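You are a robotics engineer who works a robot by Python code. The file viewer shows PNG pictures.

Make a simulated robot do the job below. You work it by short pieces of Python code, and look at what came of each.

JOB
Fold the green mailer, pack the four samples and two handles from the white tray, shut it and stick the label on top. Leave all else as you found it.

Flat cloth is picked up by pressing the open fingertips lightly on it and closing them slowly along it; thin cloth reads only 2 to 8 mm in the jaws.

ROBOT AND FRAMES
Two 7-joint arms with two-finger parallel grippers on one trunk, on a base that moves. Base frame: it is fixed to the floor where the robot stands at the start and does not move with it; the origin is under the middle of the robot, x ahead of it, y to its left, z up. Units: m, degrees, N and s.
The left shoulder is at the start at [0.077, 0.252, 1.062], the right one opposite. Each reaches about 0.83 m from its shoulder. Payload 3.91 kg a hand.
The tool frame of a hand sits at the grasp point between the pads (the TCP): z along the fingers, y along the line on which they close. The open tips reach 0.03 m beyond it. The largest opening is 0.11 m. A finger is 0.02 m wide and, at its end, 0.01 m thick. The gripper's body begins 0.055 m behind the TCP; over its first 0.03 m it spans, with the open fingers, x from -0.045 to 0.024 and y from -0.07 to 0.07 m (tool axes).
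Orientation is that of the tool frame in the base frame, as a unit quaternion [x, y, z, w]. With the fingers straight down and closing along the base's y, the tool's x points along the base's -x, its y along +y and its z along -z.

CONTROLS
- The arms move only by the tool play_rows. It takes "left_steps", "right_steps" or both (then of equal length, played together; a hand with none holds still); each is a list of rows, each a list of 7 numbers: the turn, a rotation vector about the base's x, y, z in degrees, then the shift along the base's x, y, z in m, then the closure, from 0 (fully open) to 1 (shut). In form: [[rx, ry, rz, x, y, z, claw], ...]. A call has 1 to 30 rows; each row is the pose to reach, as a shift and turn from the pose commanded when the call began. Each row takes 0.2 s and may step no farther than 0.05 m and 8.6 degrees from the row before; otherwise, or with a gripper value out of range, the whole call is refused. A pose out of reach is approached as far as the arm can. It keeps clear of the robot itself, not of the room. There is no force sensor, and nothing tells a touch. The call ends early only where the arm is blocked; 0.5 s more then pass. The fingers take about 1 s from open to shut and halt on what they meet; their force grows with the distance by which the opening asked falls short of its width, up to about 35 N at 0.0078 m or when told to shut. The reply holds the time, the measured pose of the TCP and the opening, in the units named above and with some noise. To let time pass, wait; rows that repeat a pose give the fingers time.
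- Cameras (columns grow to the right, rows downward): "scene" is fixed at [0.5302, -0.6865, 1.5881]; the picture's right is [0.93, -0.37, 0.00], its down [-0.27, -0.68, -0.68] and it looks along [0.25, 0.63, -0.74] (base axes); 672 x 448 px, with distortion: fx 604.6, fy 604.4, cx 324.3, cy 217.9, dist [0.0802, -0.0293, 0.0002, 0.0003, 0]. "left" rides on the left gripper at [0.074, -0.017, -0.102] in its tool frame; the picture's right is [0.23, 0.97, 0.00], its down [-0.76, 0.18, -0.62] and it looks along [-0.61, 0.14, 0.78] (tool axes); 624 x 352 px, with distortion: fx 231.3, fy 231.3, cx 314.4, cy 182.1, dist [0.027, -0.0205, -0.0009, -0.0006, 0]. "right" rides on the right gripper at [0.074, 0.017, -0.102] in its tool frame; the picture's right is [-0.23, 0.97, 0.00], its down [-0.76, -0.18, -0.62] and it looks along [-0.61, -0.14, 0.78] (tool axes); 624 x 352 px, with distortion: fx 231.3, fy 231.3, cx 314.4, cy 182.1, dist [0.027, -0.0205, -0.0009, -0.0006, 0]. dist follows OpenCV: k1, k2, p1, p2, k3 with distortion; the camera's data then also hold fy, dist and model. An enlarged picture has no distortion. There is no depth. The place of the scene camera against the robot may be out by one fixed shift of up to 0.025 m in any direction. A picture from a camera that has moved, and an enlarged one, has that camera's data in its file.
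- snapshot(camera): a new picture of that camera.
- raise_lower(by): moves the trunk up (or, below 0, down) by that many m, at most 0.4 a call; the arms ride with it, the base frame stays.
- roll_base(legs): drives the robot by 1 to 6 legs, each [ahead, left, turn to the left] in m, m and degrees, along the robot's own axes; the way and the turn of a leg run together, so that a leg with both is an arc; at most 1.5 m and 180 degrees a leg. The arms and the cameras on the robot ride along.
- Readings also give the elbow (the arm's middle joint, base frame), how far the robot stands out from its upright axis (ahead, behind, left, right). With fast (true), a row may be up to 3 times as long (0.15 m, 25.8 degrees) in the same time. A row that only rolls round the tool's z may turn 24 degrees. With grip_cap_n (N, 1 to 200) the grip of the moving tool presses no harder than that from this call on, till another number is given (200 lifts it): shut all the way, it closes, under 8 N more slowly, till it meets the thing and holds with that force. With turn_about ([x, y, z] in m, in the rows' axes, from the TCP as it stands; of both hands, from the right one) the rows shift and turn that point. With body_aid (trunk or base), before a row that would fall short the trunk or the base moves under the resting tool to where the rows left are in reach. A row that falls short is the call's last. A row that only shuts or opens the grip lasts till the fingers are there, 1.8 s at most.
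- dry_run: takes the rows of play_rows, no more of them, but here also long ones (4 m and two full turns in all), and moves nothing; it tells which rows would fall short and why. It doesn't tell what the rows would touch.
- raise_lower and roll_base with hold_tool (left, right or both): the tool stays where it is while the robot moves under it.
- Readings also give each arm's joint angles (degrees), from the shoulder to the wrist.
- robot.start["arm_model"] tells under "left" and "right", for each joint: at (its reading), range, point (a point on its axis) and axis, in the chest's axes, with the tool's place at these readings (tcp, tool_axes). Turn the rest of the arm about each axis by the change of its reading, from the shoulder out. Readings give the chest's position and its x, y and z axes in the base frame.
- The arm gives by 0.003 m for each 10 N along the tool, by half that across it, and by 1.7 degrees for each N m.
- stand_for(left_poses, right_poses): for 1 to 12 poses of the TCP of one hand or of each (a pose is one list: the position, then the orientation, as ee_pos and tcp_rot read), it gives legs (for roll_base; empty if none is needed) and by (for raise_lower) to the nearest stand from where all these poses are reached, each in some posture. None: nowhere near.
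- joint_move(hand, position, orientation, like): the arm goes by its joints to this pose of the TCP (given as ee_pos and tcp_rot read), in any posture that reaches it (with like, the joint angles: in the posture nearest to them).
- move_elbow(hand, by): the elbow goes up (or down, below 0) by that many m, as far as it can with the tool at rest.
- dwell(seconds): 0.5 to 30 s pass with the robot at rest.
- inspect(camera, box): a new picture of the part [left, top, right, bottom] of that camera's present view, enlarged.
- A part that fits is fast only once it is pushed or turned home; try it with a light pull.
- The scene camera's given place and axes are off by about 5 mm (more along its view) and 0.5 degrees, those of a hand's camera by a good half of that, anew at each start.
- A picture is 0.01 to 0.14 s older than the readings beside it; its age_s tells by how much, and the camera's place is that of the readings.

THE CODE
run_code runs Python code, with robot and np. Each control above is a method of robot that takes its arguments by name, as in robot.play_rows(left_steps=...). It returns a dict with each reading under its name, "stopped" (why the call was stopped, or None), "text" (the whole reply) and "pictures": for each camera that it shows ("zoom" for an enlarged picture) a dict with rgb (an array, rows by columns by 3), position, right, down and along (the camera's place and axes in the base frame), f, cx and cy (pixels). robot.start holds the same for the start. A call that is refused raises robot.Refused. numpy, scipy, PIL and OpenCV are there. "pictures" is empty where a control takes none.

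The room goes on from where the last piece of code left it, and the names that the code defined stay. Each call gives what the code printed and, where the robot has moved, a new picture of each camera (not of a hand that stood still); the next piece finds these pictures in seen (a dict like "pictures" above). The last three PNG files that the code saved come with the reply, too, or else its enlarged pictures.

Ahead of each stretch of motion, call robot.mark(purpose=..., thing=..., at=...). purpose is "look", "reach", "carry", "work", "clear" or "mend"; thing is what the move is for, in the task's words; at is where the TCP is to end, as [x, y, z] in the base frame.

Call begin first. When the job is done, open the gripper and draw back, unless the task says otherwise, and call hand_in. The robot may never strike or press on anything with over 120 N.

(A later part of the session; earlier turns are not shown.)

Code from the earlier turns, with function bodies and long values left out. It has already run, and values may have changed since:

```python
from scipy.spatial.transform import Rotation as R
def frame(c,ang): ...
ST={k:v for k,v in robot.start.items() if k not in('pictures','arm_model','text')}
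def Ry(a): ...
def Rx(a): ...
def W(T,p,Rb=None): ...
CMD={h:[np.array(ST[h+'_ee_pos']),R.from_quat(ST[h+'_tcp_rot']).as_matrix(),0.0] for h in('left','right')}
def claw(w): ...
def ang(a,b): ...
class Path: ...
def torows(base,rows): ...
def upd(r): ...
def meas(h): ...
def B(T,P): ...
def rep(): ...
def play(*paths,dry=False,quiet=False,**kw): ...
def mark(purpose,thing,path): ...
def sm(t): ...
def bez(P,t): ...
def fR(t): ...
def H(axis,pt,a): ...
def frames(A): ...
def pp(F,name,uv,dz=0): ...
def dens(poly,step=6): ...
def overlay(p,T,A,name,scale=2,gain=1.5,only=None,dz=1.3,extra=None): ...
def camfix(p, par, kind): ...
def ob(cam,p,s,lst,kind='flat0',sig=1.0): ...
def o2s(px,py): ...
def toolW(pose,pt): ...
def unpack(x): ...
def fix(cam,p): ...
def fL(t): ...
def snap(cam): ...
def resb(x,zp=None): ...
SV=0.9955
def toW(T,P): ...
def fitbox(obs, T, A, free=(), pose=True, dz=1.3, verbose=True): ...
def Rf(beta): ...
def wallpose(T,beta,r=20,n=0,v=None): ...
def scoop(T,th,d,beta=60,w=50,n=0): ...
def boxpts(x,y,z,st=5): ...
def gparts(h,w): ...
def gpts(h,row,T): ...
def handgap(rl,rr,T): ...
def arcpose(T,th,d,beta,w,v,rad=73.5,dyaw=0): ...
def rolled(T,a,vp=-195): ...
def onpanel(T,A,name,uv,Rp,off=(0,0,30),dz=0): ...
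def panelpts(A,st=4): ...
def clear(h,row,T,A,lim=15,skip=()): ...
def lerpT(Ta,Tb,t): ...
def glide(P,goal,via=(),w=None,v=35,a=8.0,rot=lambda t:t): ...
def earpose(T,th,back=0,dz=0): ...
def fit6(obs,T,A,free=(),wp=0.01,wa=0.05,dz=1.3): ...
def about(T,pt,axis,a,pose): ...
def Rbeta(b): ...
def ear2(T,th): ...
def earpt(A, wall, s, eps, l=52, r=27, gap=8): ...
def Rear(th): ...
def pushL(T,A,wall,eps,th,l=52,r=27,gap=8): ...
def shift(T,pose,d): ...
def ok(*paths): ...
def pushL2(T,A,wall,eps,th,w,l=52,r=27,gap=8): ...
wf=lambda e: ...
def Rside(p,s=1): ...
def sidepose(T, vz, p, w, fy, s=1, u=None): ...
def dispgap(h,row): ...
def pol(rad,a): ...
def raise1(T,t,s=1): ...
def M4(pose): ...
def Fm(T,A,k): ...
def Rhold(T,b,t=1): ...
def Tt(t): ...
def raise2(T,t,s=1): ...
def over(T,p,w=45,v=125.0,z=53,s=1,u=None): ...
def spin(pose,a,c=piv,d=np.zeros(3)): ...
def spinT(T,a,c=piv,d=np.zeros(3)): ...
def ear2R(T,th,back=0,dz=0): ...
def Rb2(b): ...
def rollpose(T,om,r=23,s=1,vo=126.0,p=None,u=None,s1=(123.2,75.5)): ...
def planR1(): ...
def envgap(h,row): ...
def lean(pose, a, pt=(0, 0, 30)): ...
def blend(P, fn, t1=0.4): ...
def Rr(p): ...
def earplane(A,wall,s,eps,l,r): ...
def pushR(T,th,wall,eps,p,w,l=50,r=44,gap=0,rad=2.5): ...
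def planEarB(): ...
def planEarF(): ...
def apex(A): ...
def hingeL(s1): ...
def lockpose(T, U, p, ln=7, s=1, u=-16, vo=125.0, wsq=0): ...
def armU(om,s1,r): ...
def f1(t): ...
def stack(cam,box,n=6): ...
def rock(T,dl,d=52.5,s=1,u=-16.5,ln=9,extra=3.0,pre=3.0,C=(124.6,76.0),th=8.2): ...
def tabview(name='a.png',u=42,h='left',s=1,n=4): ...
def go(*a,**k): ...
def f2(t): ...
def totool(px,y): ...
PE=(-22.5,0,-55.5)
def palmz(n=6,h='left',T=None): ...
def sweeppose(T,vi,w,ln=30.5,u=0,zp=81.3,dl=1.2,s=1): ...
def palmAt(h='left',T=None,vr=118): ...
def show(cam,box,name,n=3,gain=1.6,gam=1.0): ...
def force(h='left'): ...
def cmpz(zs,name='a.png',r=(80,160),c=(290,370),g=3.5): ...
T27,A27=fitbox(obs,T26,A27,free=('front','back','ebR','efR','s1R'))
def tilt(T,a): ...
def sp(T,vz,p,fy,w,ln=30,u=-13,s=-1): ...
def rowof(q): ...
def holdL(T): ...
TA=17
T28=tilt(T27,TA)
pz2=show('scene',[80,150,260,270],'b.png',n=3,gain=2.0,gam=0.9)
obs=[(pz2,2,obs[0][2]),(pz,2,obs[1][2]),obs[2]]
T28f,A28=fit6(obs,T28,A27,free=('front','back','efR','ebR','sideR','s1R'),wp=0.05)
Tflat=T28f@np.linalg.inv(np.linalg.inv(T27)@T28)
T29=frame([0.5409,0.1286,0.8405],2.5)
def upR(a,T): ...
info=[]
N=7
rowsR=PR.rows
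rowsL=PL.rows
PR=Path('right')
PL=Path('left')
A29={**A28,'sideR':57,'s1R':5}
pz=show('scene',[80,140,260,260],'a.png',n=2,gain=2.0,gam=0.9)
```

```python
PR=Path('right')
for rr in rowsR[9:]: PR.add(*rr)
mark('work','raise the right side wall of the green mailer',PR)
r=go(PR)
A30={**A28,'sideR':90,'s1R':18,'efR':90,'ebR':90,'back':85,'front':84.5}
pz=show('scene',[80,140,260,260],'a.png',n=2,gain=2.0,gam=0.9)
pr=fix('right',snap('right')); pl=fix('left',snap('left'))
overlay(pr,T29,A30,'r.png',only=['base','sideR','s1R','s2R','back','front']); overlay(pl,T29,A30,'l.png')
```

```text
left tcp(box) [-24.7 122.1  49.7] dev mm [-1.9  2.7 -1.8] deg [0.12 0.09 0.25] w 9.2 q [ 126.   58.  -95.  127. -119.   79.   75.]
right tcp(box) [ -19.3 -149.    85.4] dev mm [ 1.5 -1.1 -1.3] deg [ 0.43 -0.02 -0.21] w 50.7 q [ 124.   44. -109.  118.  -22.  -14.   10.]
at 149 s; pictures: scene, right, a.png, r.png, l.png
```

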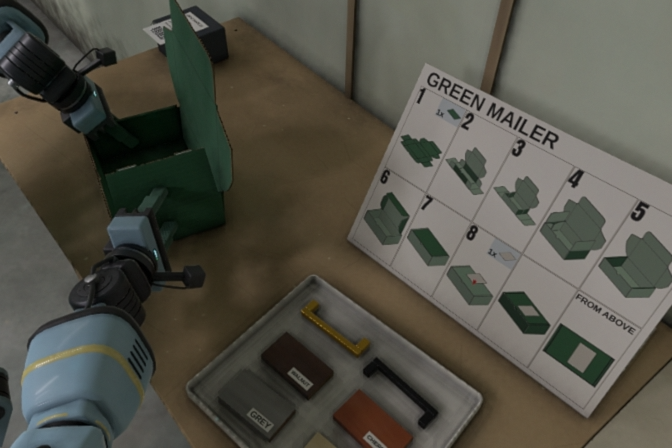

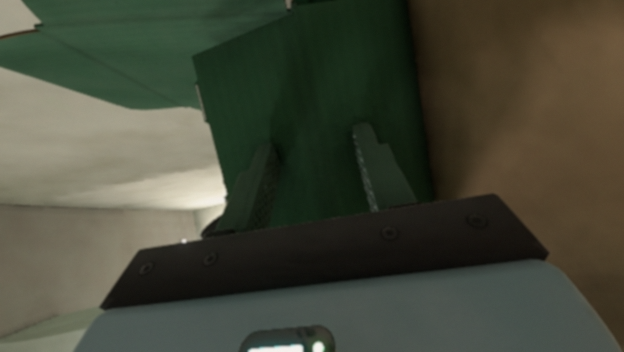

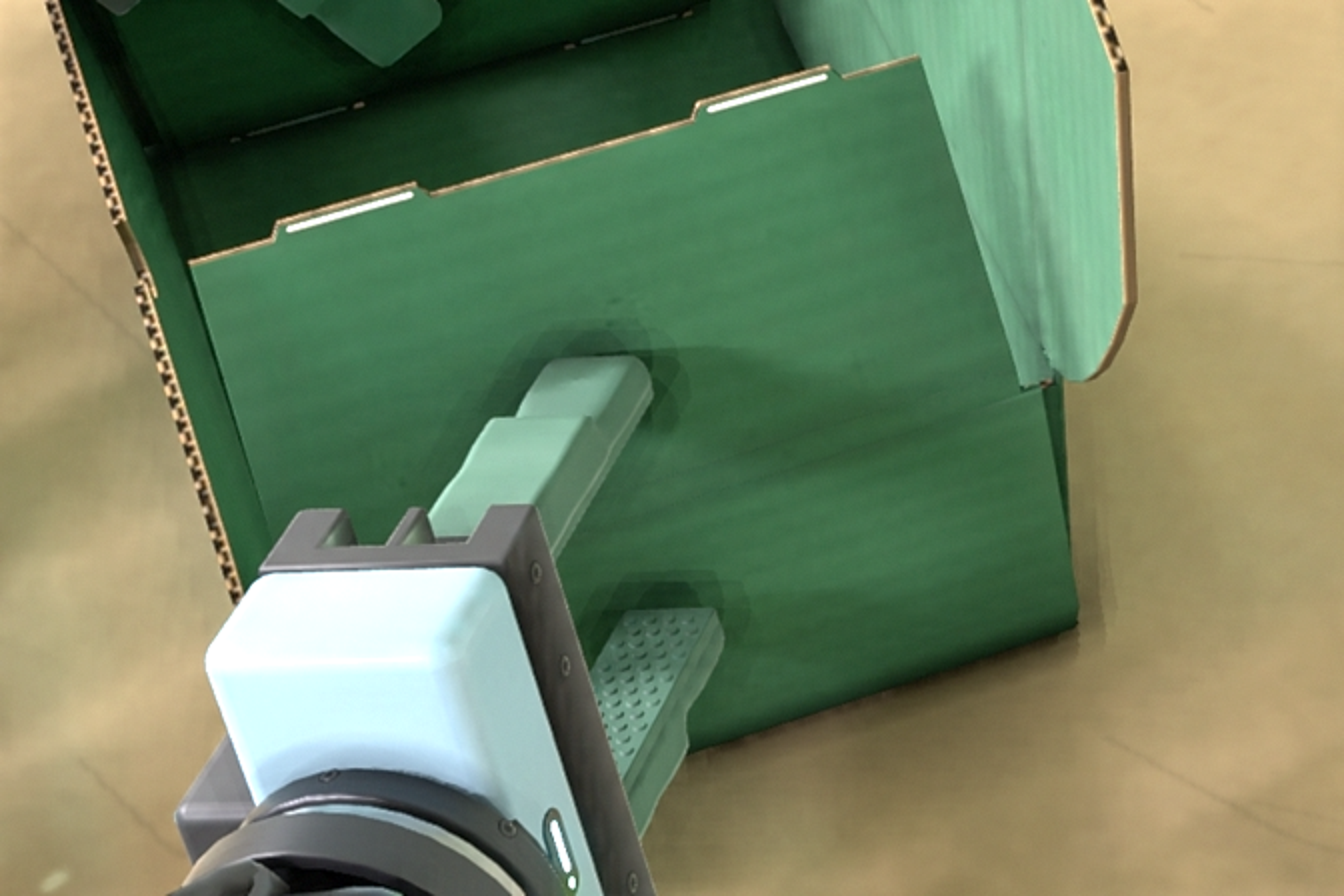

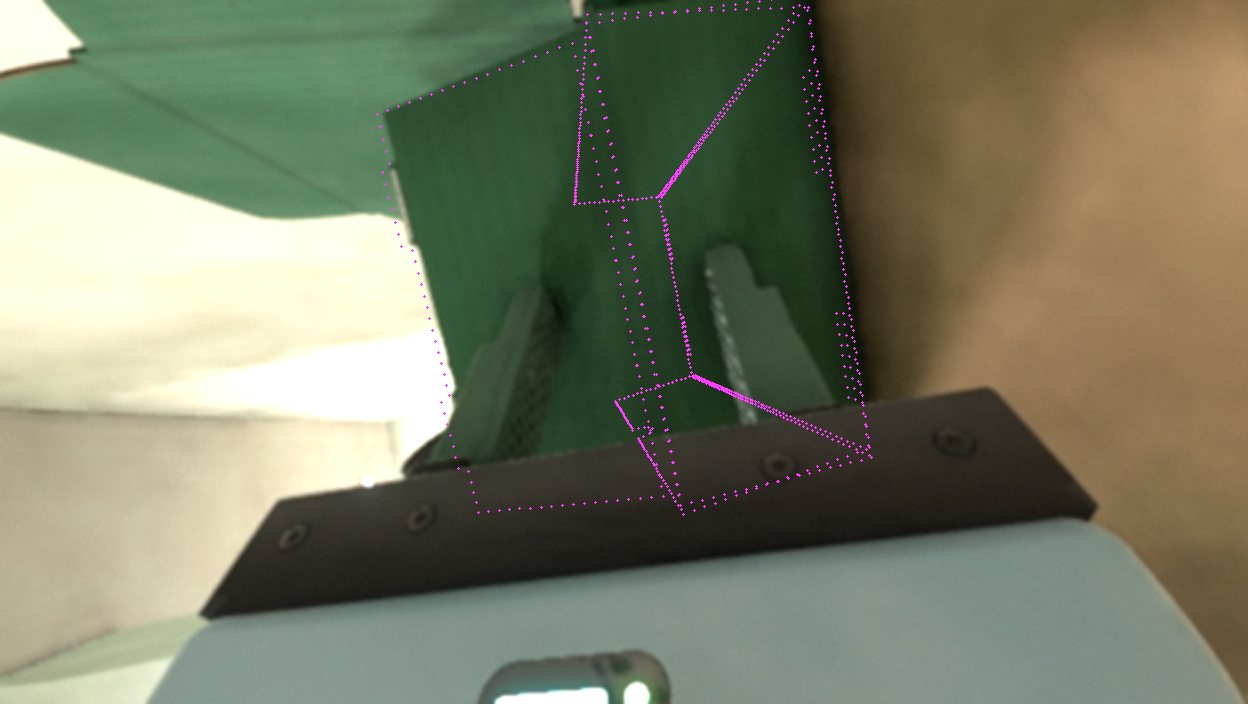

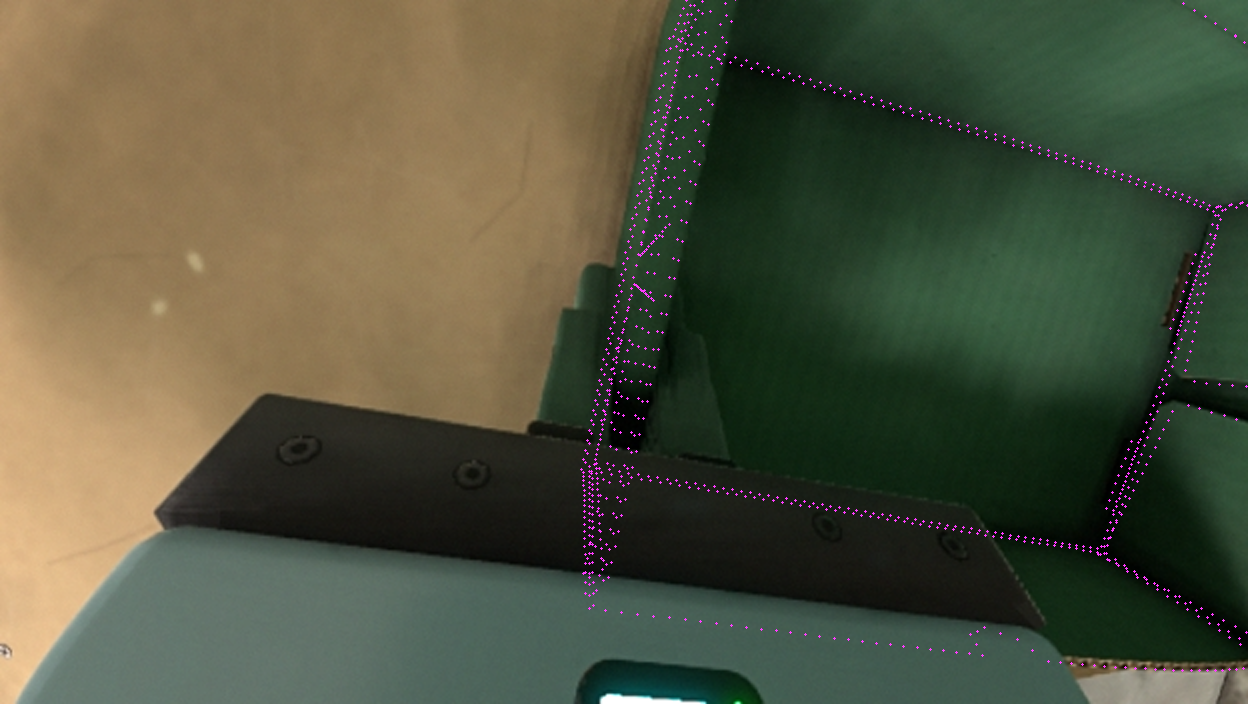

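```python
obs=[(pz,2,[('s2R',(-73.5,-275.3),(191,265),-1.3),('s2R',(73.5,-275.3),(919,60),-1.3),('s2R',(-55,-279),(279,224),-1.3),('s2R',(-29,-279),(414,186),-1.3),('s2R',(29,-279),(698,104),-1.3),('s2R',(55,-279),(829,69),-1.3),
 ('sideR',(80.5,-197.5),(1041,391),-1.3),('sideR',(80.5,-123.5),(1078,622),-1.3),('back',(152,-120.5),(1058,378),0),('front',(-152.5,11),(123,222),0),('front',(-152.5,-11),(141,286),0),('base',(-58,117),(232,142),1.3),('base',(58,117),(692,13),1.3)]),
 (pr,2,[('s2R',(73.5,-275.3),(385,112),-1.3),('sideR',(80.5,-197.5),(586,22),-1.3)]),
 (pl,2,[('base',(58,-117.6),(1191,254),1.3),('base',(25,-117.6),(1168,327),1.3)])]
T30,A30=fit6(obs,T29,{**A30,'s1R':10,'s2R':8},free=('front','back','sideR','s1R','s2R'),wp=0.1,wa=0.1)
print(B(T29,T30[:3,3]).round(1))
print(B(T29,toolW(meas('right'),(-8,-25.3,29.5))).round(1),B(T29,toolW(meas('right'),(-8,25.3,29.5))).round(1))
```

```text
pos [0.5411 0.1312 0.84  ] yaw,pitch,roll [2.6 0.2 0.2] {'front': 85.0, 'back': 84.9, 'sideR': 90.3, 's1R': 10.2, 's2R': 10.2}
res [-1.3  1.5  1.4 -0.1 -0.1 -0.3 -0.8 -0.1  2.1 -0.1 -0.1 -0.5 -0.3 -0.   1.6  2.6 -0.1 -0.7 -0.4  0.2  0.3 -0.5 -0.  -0.5 -0.2  0.4 -0.3  1.5  1.4 -0.6  0.2
 -0.9 -0.5  0.4]
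[ 0.3  2.6 -0.5]
[ -11.4 -114.1  102.5] [ -11.4 -126.8   53.5]
at 149 s; pictures: none, as the robot has not moved
```

```python
T31=frame([0.5410,0.1303,0.8405],2.55); TB=T31
def lock2(T,U,p,ln=30,u=-13,vo=125.2,wsq=0):
    y=np.array([np.sin(np.radians(p)),-np.cos(np.radians(p))])
    w=(vo-U[0])/y[0] if p<=90 else (np.array([vo,76.0])-U)@y
    q=sp(T,U,p,w/2,w,ln,u); return q[0],q[1],max(w-wsq,0)
def rollR(t):
    om=114+(246-114)*t; s1=0.36*(om-90); r=np.interp(om,[114,246],[24,26]); p=np.interp(om,[114,165,246],[15,47,92])
    return lock2(T31,armU(om,s1,r),p,u=-13.5,vo=np.interp(om,[114,170,246],[126.5,126,125.3]))
PR=Path('right'); PR.curve(blend(PR,rollR,0.15),v=30,a=6.5)
for i,rr in enumerate(PR.rows):
    w=110*(1-rr[2]); U=B(T31,toolW(rr,(-8,-w/2,29.5))); O=B(T31,toolW(rr,(-8,w/2,29.5)))
    om=np.degrees(np.arctan2(U[2]-80,-U[1]-120.5))%360+3
    A_={**A30,'sideR':90,'s1R':0.36*(om-90),'s2R':0.64*(om-90)}
    print(i,U.round(1),O.round(1),round(w,1),round(om),clear('right',rr,T31,A_,lim=12,skip=[('fing','efR'),('fing','ebR')]),round(handgap(CMD['left'],rr,T31)))
print(ok(PR))
```

```text
0 [ -13.4 -109.8  101.7] [ -13.4 -126.9   58.1] 46.8 119 {'fing/sideR': 3.6, 'fing/s2R': 0.6} 167
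1 [ -13.5 -105.5   99.5] [ -13.5 -126.3   60.1] 44.6 130 {'fing/sideR': 2.6, 'fing/s2R': 0.7} 162
2 [ -13.5 -102.    96.4] [ -13.5 -126.2   60.8] 43.0 141 {'fing/sideR': 2.6, 'fing/s2R': 0.9} 158
3 [-13.5 -99.1  92.7] [ -13.5 -126.1   61.2] 41.4 152 {'fing/sideR': 2.7, 'fing/s2R': 1.1} 154
4 [-13.5 -96.9  88.5] [ -13.5 -126.    61.4] 39.8 163 {'fing/sideR': 2.7, 'fing/s1R': 11.9, 'fing/s2R': 1.4} 152
5 [-13.5 -95.3  83.4] [ -13.5 -125.9   60.7] 38.1 175 {'fing/sideR': 2.6, 'fing/s1R': 11.2, 'fing/s2R': 1.6} 151
6 [-13.5 -94.7  78.1] [ -13.5 -125.8   60.1] 36.0 187 {'fing/sideR': 2.7, 'fing/s1R': 10.2, 'fing/s2R': 1.8} 151
7 [-13.5 -95.2  72.8] [ -13.5 -125.7   59.4] 33.4 199 {'fing/sideR': 2.9, 'fing/s1R': 9.0, 'fing/s2R': 1.9} 147
8 [-13.5 -96.6  67.8] [ -13.5 -125.6   58.8] 30.4 210 {'fing/sideR': 2.8, 'fing/s1R': 7.5, 'fing/s2R': 1.9} 139
9 [-13.5 -99.1  63.1] [ -13.5 -125.5   58. ] 26.9 221 {'fing/sideR': 2.8, 'fing/s1R': 5.9, 'fing/s2R': 1.7} 131
10 [ -13.5 -102.4   59. ] [ -13.5 -125.4   57.2] 23.1 232 {'fing/sideR': 2.7, 'fing/s1R': 3.9, 'fing/s2R': 1.5} 124
11 [ -13.5 -106.4   55.7] [ -13.5 -126.    56.4] 19.6 243 {'fing/sideR': 2.4, 'fing/s1R': 2.4, 'fing/s2R': 1.3} 104
True
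at 149 s; pictures: scene
```

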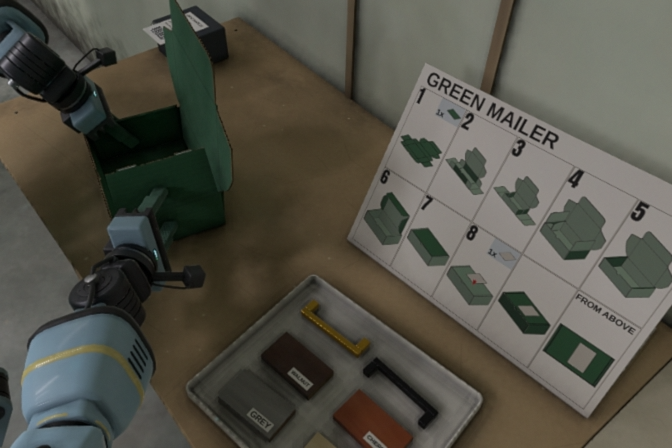

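```python
mark('work','fold the right inner wall of the green mailer over the ears',PR)
r=go(PR)
A31={**A30,'sideR':90,'s1R':56,'s2R':100}
pr=fix('right',snap('right')); pl=fix('left',snap('left'))
overlay(pr,T31,A31,'r.png',only=['base','sideR','s1R','s2R','back','front']); overlay(pl,T31,A31,'l.png',only=['base','sideR','s1R','s2R','back','front'],gain=2.2)
pz=show('scene',[80,150,260,270],'a.png',n=2,gain=2.0,gam=0.9)
```

```text
left tcp(box) [-24.2 118.5  51.1] dev mm [-1.2  0.8 -0.4] deg [0.21 0.09 0.39] w 9.2 q [ 125.   58.  -95.  127. -119.   79.   75.]
right tcp(box) [ -19.7 -115.    89.7] dev mm [1.6 0.1 4.2] deg [-0.05 -0.34 -0.24] w 20.6 q [ 164.   -2. -129.  103.   94.  -50.  -84.]
at 152 s; pictures: scene, right, r.png, l.png, a.png
```

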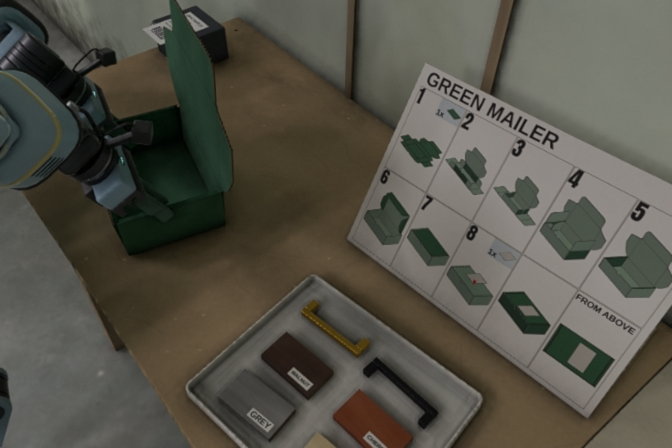

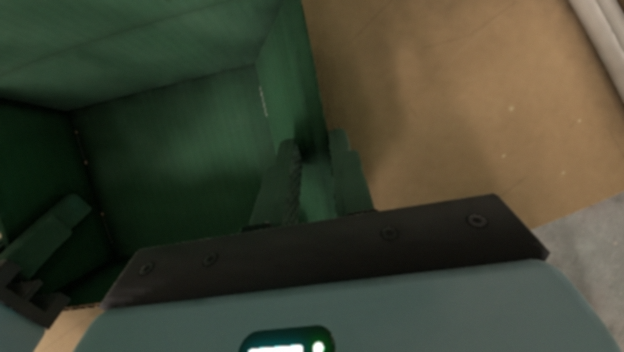

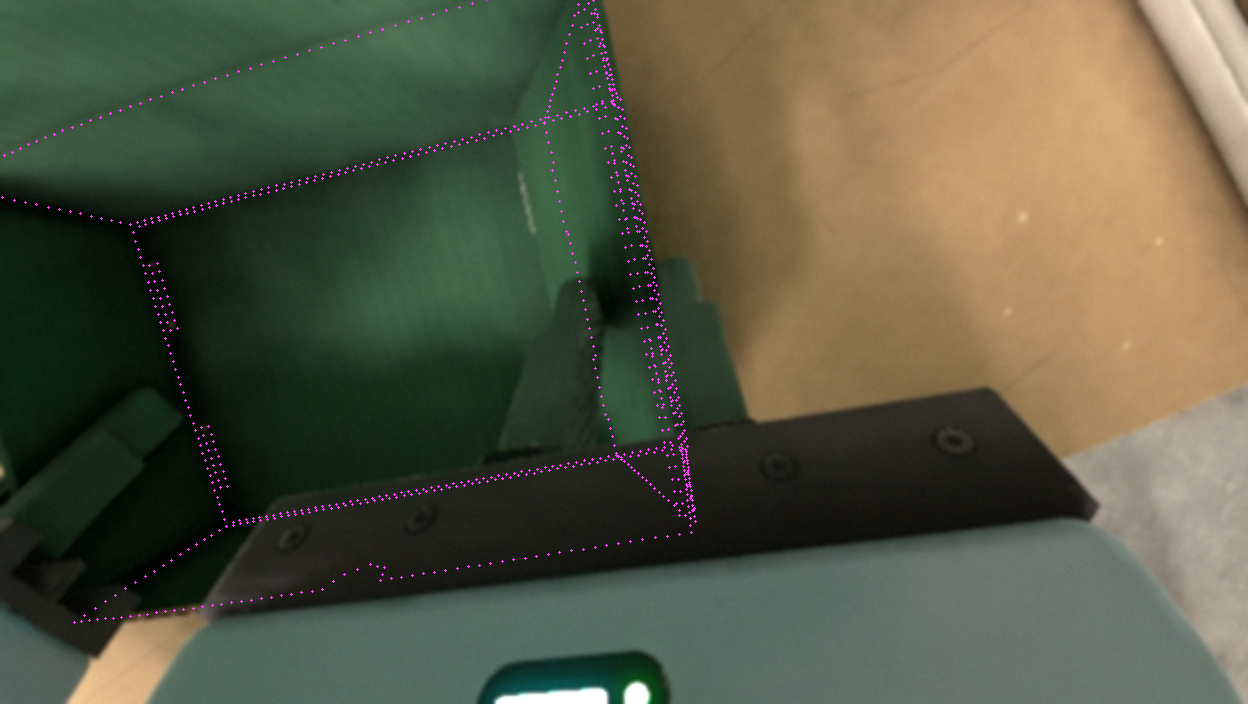

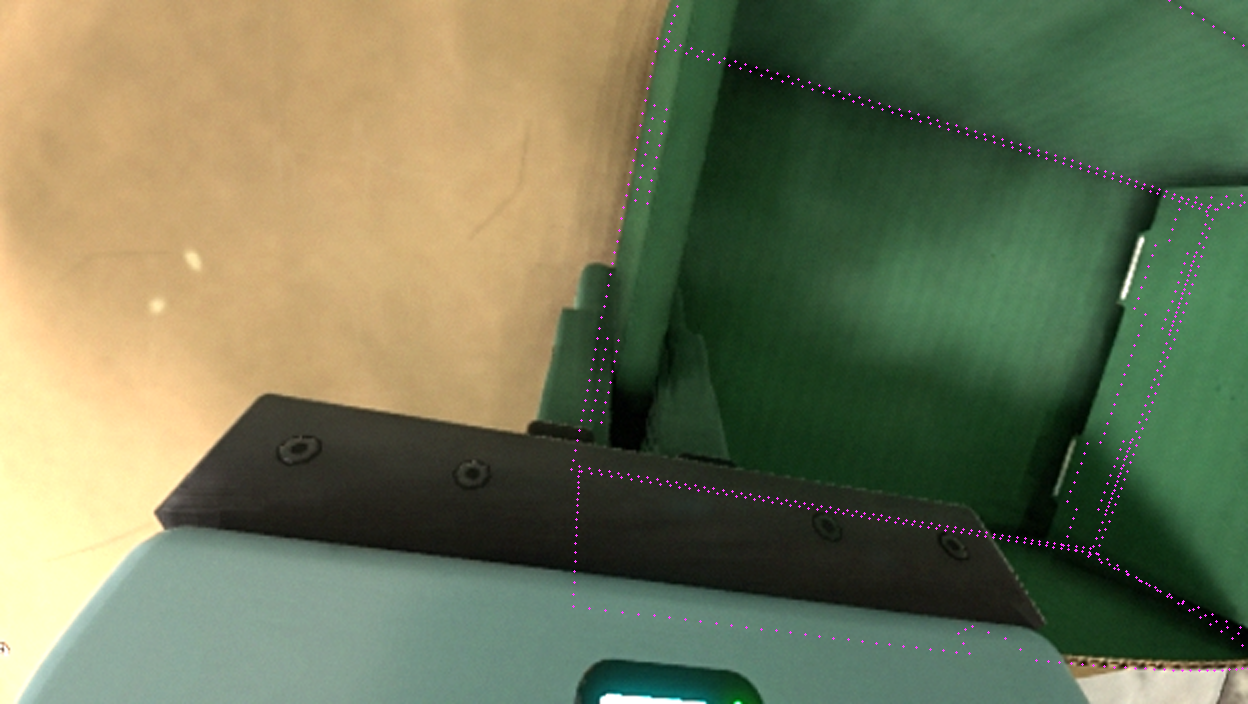

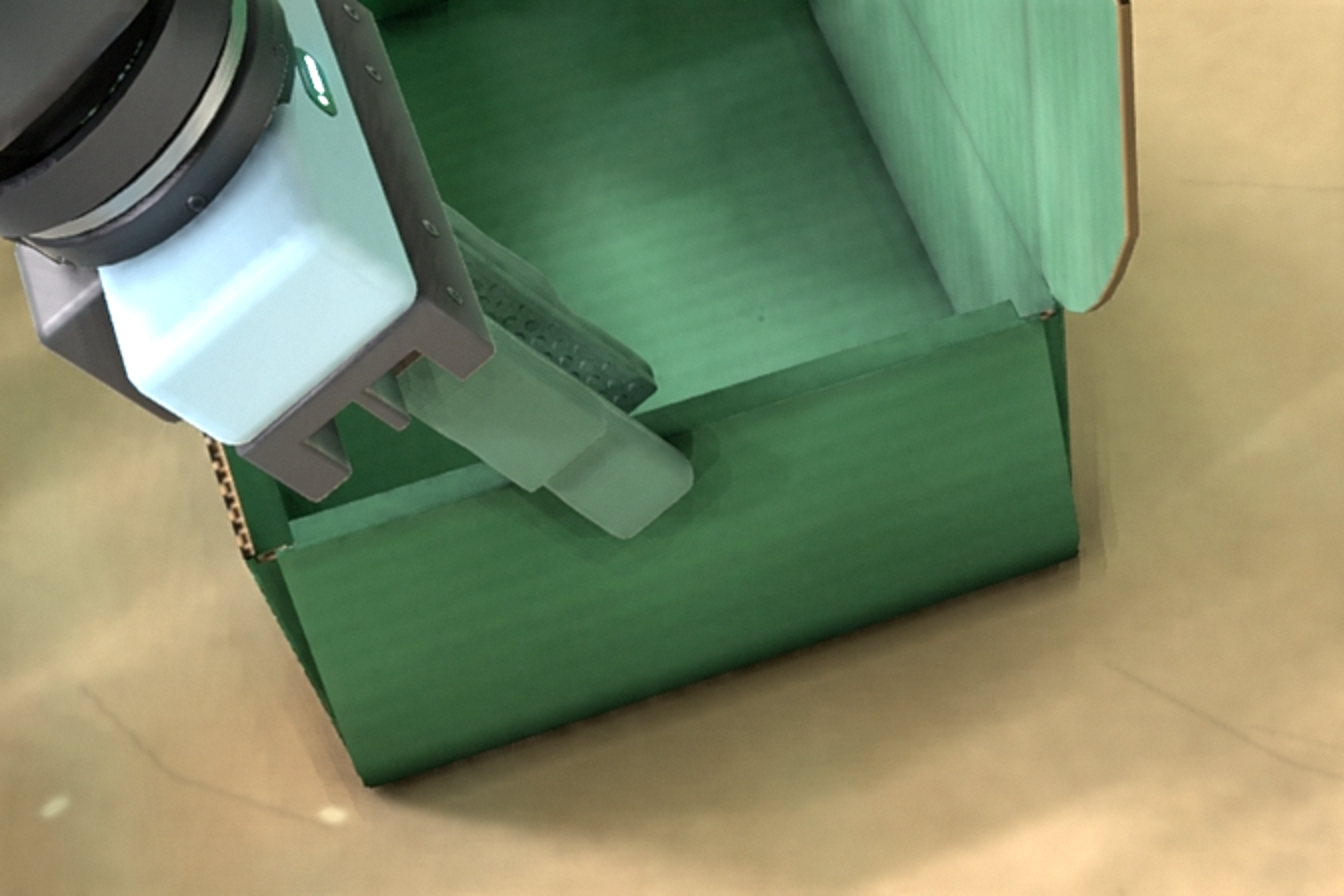

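```python
def slideR(t):
    U=np.array([np.interp(t,[0,0.35,0.7,1],[106.4,108.3,110.8,113.3]),55.7-(55.7-15.5)*t])
    return lock2(T31,U,92+0.5*t,u=-13.5-1.0*t,vo=125.3+0.4*np.sin(np.pi*min(1,t*1.2)))
PR=Path('right'); PR.curve(slideR,n=5)
for rr in PR.rows: print(B(T31,rr[0]).round(1),round(110*(1-rr[2]),1),B(T31,toolW(rr,PE)).round(1),round(handgap(CMD['left'],rr,T31)))
mark('work','press the right inner wall of the green mailer out against the ears',PR)
r=go(PR)
print(force('right'),palmAt('right',T31,-119))
A31={**A30,'sideR':90,'s1R':58,'s2R':119}
pr=fix('right',snap('right')); pl=fix('left',snap('left'))
overlay(pr,T31,A31,'r.png',only=['base','sideR','s1R','s2R','back','front'])
pzl=show('left',[500,70,624,270],'l.png',n=4,gain=3.0,gam=0.8)
pz=show('scene',[80,150,260,270],'a.png',n=2,gain=2.0,gam=0.9)
```

```text
[ -21.5 -116.    77.5] 19.1 [ -68.8 -114.6  114.3] 103
[ -21.7 -116.7   69.5] 18.4 [ -69.  -115.3  106.3] 102
[ -21.9 -117.5   61.4] 17.3 [ -69.2 -116.1   98.2] 102
[ -22.1 -118.3   53.4] 15.9 [ -69.4 -116.8   90.2] 102
[ -22.3 -119.3   45.3] 14.6 [ -69.6 -117.7   82.1] 103
left tcp(box) [-26.4 118.3  49.9] dev mm [-3.4  0.6 -1.6] deg [ 0.09 -0.02  0.36] w 9.2 q [ 125.   58.  -95.  127. -119.   78.   75.]
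right tcp(box) [ -22.6 -116.2   55.3] dev mm [-0.3  3.1 10. ] deg [ 1.5  -0.35  0.28] w 18.7 q [ 155.    2. -125.  104.   82.  -55.  -79.]
(array([14., 20., 45.]), 52) [ -70.04 -119.     91.87]
at 154 s; pictures: scene, right, r.png, l.png, a.png
```

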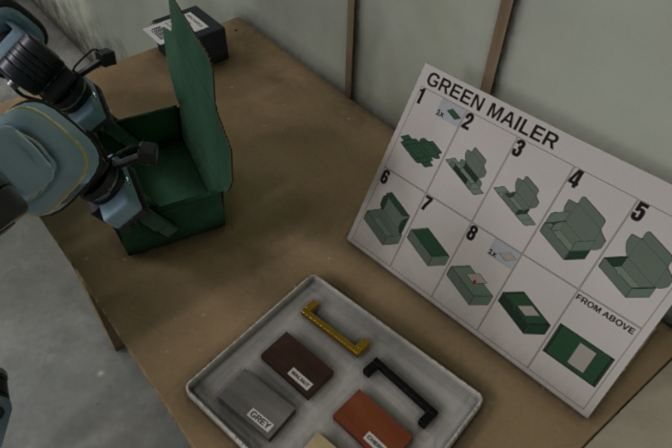

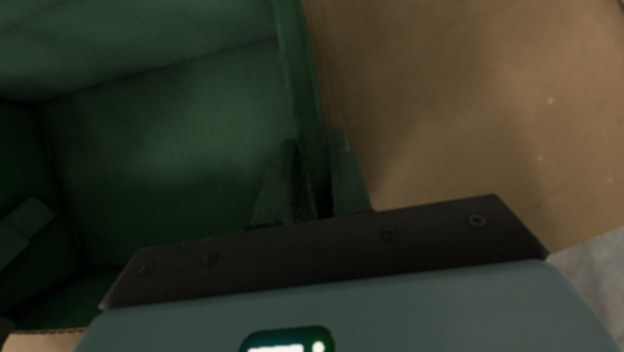

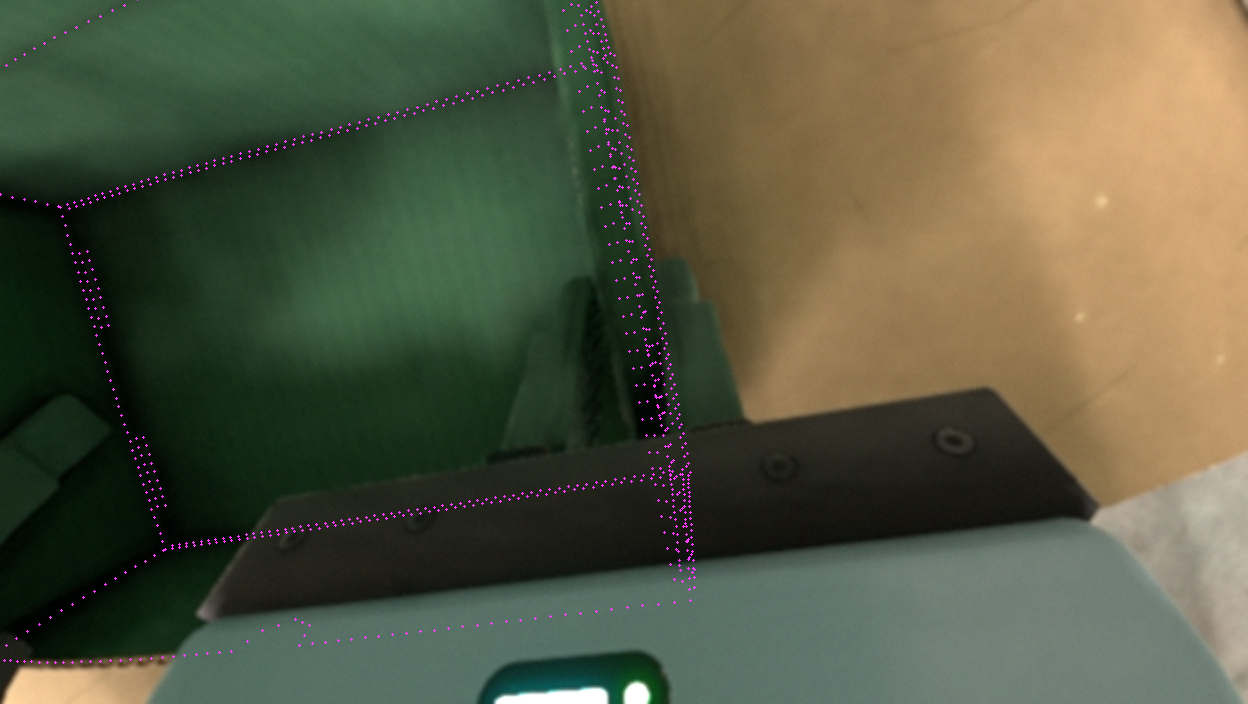

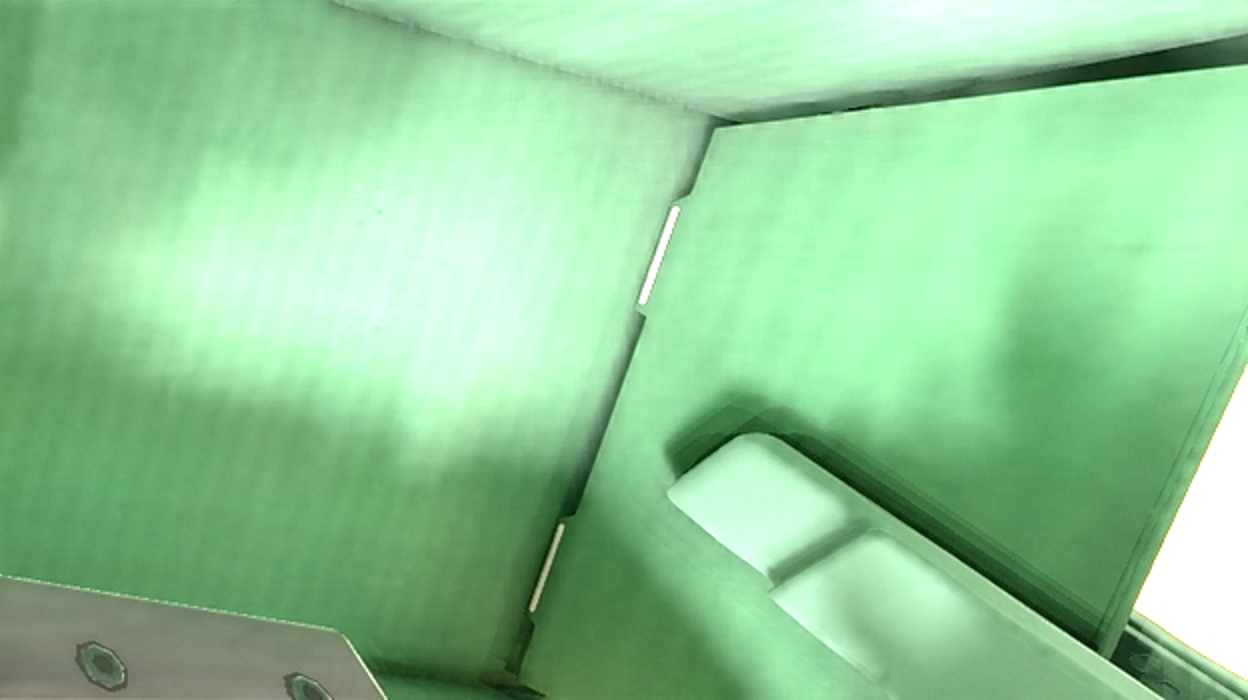

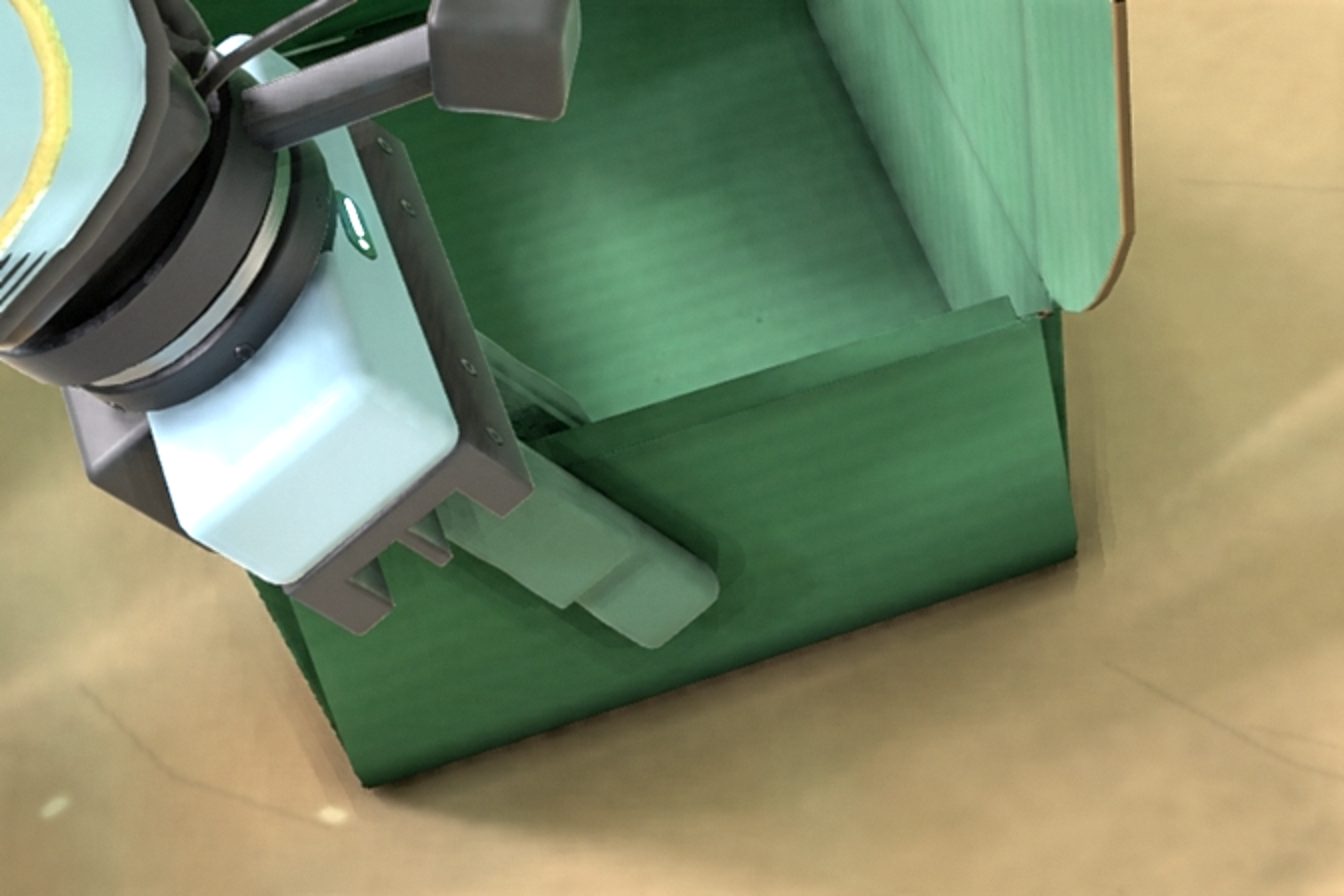

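```python
pl=fix('left',snap('left')); pr=fix('right',snap('right'))
obs=[(pzl,2,[('s2R',(73.5,-275.3),(716,128),-1.3),('s2R',(55,-279),(674,203),-1.3),('s2R',(29,-279),(637,307),-1.3),('s2R',(-29,-279),(562,520),-1.3),('s2R',(-55,-279),(528,612),-1.3)]),
 (pz,2,[('sideR',(80.5,-123.5),(1076,553),-1.3),('sideR',(-80.5,-123.5),(366,785),-1.3),('sideR',(80.5,-197.5),(1040,320),-1.3),('s2R',(76.5,-203.5),(1008,298),-1.3),('back',(152,-120.5),(1056,308),0)])]
T32,A32=fitbox(obs,T31,A31,free=('sideR','s1R','s2R'))
F=frames(A32)
print('tab tip',pp(F,'s2R',(40,-279),0).round(1)*[1,SV,1],'hinge',pp(F,'s2R',(40,-203.5),0).round(1)*[1,SV,1])
m=meas('right'); w=ST['right_grip_width']*1000
print(B(T32,toolW(m,(-8,-w/2,29.5))).round(1),B(T32,toolW(m,(-8,w/2,29.5))).round(1),B(T32,toolW(m,(0,w/2,-25))).round(1))
overlay(pzl,T32,A32,'l.png',only=['base','s1R','s2R'],gain=2.5)
pzr=show('right',[230,0,380,220],'r.png',n=4,gain=2.6,gam=0.8)
```

```text
shift [-0.2 -0.3  0. ] yaw 2.69 {'sideR': np.float64(90.0), 's1R': np.float64(98.1), 's2R': np.float64(72.2)} res [ 2.9 -0.2 -0.3  0.7 -0.2 -0.4 -1.5  0.5 -0.9 -0.   2.6  0.  -2.7  2.4 -0.2 -1.3  0.6  0.8  0.1 -3. ]
tab tip [[  40.    -104.428    0.2  ]] hinge [[  40.     -116.9713   74.6   ]]
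[ -14.7 -107.    25.6] [ -14.7 -125.7   26. ] [ -35.3 -124.8   77. ]
at 154 s; pictures: l.png, r.png
```

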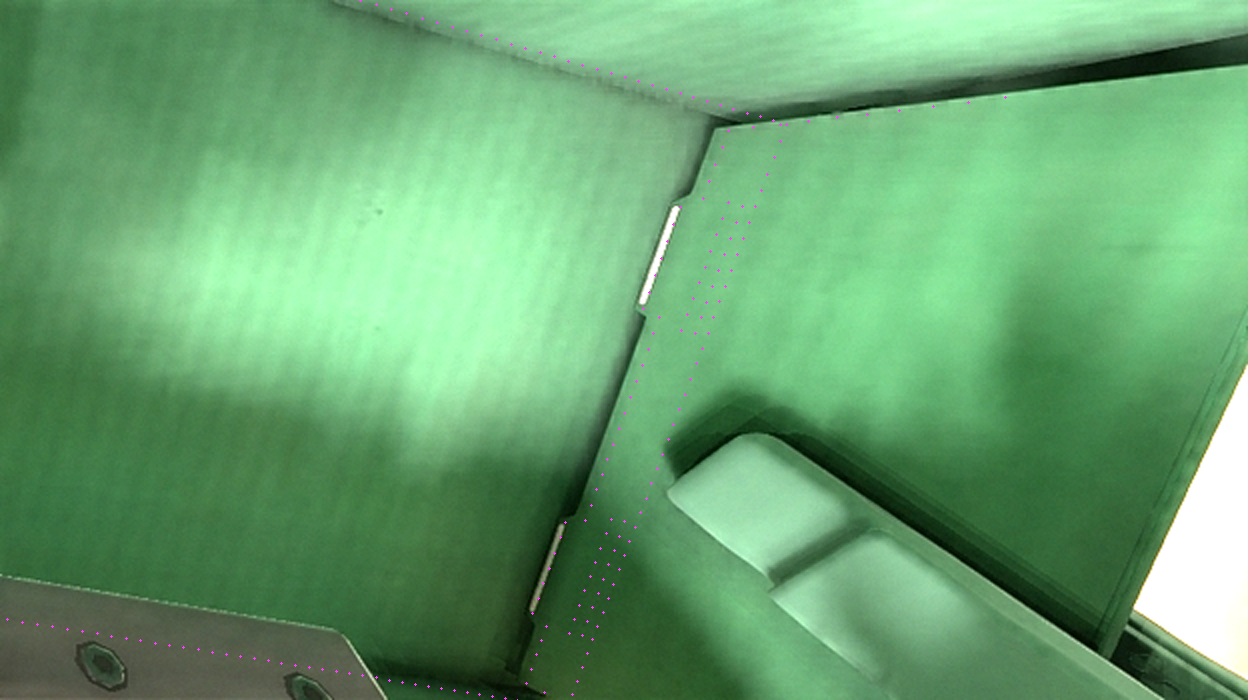

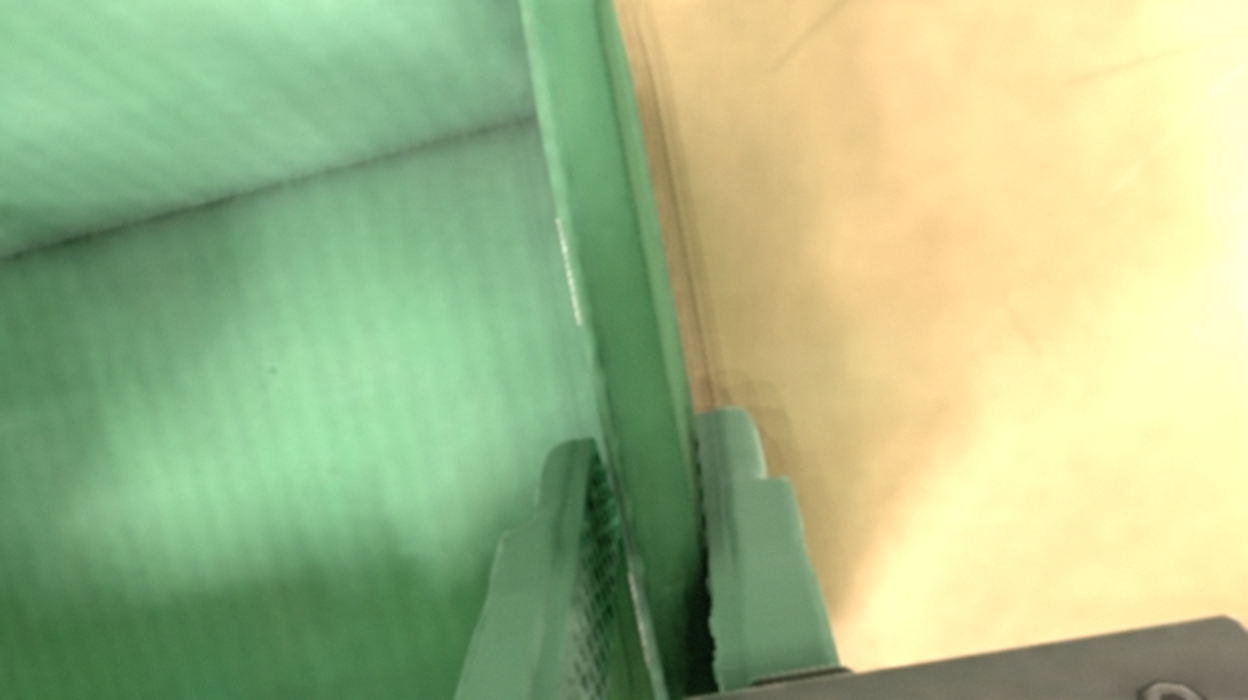

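```python
q=sp(T31,(116.0,29.0),92.5,5.2,10.4,30,-14.5)
print(B(T31,q[0]).round(1),B(T31,CMD['right'][0]).round(1))
PR=Path('right'); PR.to(q[:2],w=12,n=2).to(q[:2],w=0,n=1).wait(2)
mark('work','press the right inner wall of the green mailer out against the ears',PR)
r=go(PR,grip_cap_n=12)
print(force('right'),palmAt('right',T31,-119))
pzl=show('left',[500,70,624,270],'l.png',n=4,gain=3.0,gam=0.8)
pzr=show('right',[230,0,380,220],'r.png',n=4,gain=2.6,gam=0.8)
```

```text
[ -22.3 -119.9   58.7] [ -22.3 -119.3   45.3]
left tcp(box) [-25.6 117.3  51.3] dev mm [-2.7 -0.4 -0.2] deg [-0.31  0.35  0.13] w 9.2 q [ 126.   58.  -94.  127. -118.   78.   75.]
right tcp(box) [ -21.7 -116.9   57.6] dev mm [ 0.6  3.  -1.1] deg [ 1.06 -0.01  0.15] w 17.9 q [ 153.    4. -122.  104.   82.  -59.  -80.]
(array([ 3., 20.,  0.]), 20) [ -68.96 -119.     94.46]
at 155 s; pictures: scene, right, l.png, r.png
```

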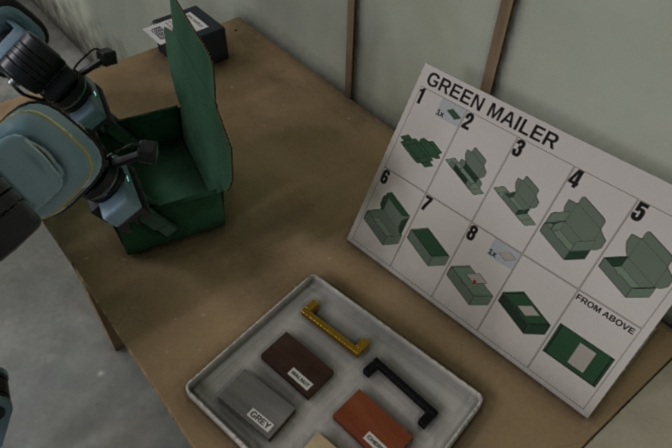

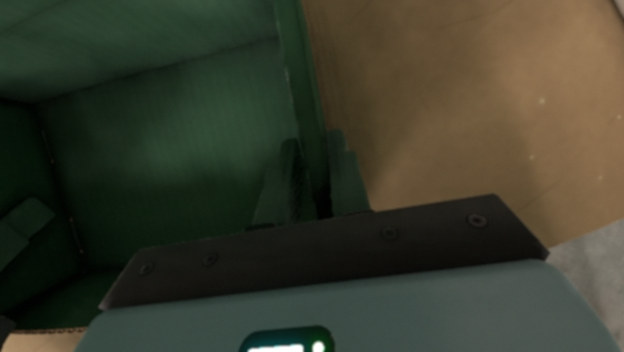

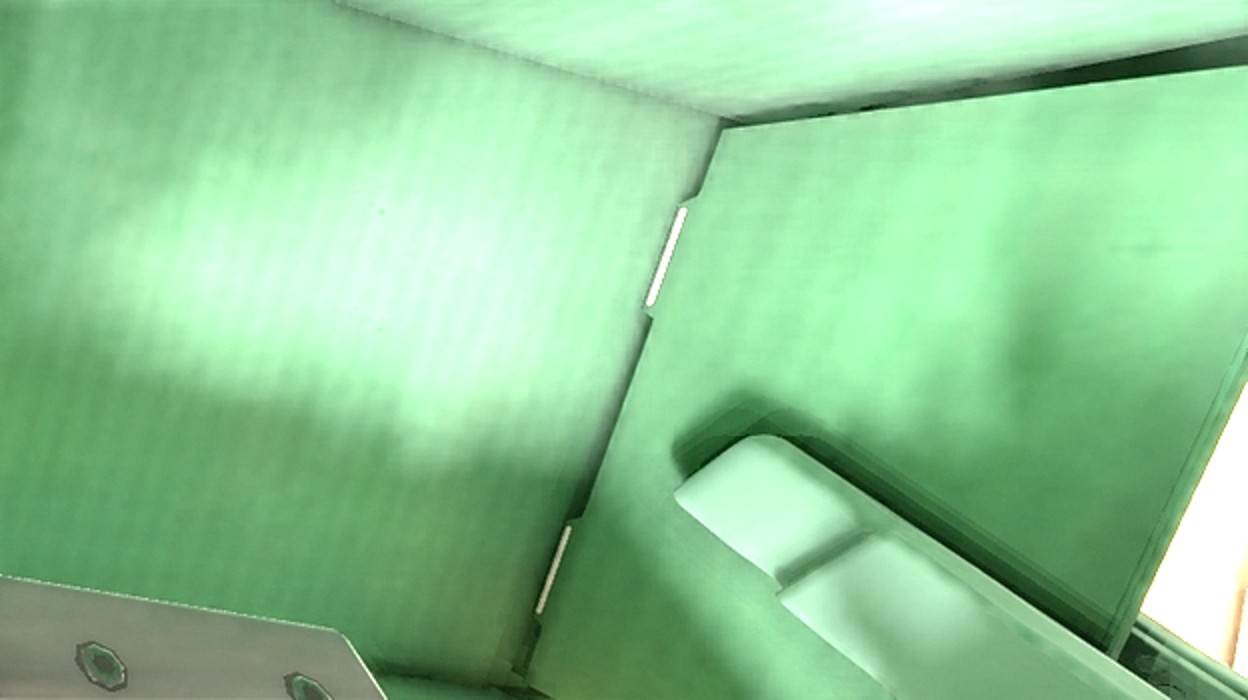

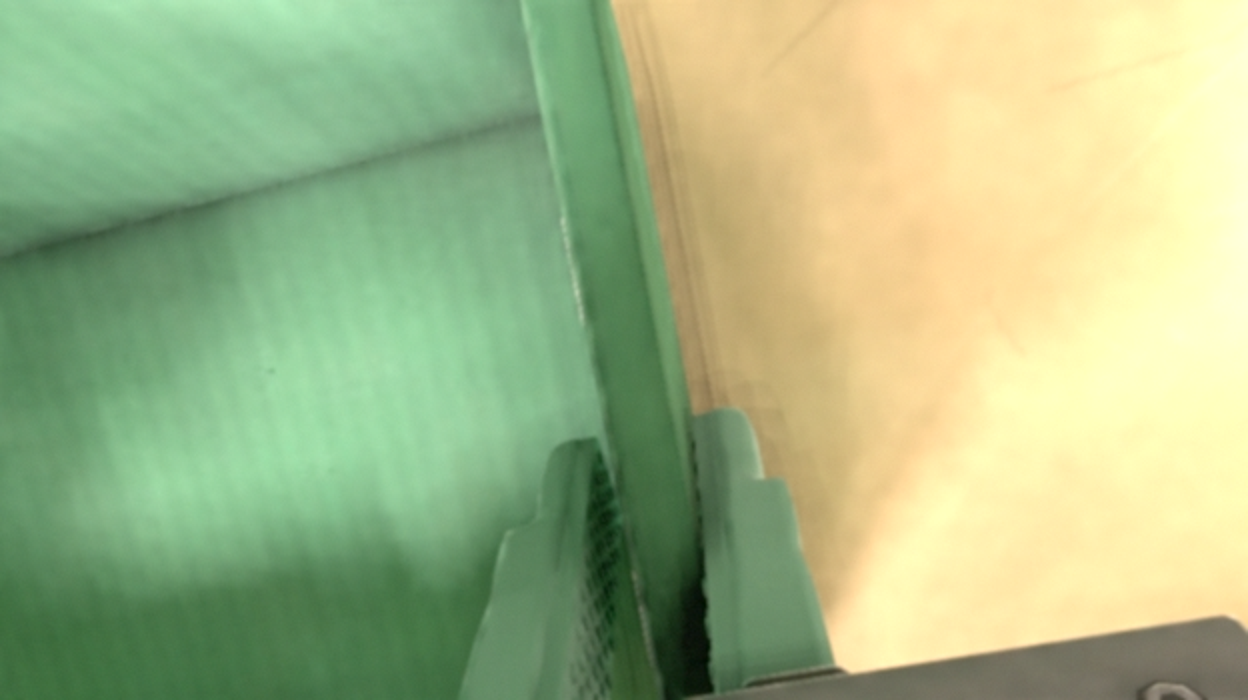

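```python
q=sp(T31,(116.6,29.5),89.8,4.5,9,30,-14.5)
print(B(T31,q[0]).round(1),B(T31,CMD['right'][0]).round(1))
PR=Path('right'); PR.to(q[:2],w=0,n=2).wait(2)
mark('work','press the right inner wall of the green mailer out against the ears',PR)
r=go(PR,grip_cap_n=200)
print(force('right'),palmAt('right',T31,-119))
pzl=show('left',[500,70,624,270],'l.png',n=4,gain=3.0,gam=0.8)
pzr=show('right',[230,0,380,220],'r.png',n=4,gain=2.6,gam=0.8)
```

```text
[ -22.3 -121.2   59. ] [ -22.3 -119.9   58.7]
left tcp(box) [-24.4 118.8  51.5] dev mm [-1.5  1.1 -0. ] deg [0.13 0.2  0.25] w 9.2 q [ 126.   58.  -95.  127. -119.   79.   75.]
right tcp(box) [ -21.3 -120.7   57.9] dev mm [ 1.   0.5 -1.1] deg [-0.19 -0.16  0.06] w 8.5 q [ 150.    7. -119.  105.   79.  -61.  -80.]
(array([6., 4., 1.]), 7) [ -68.63 -119.     94.58]
at 156 s; pictures: scene, right, l.png, r.png
```

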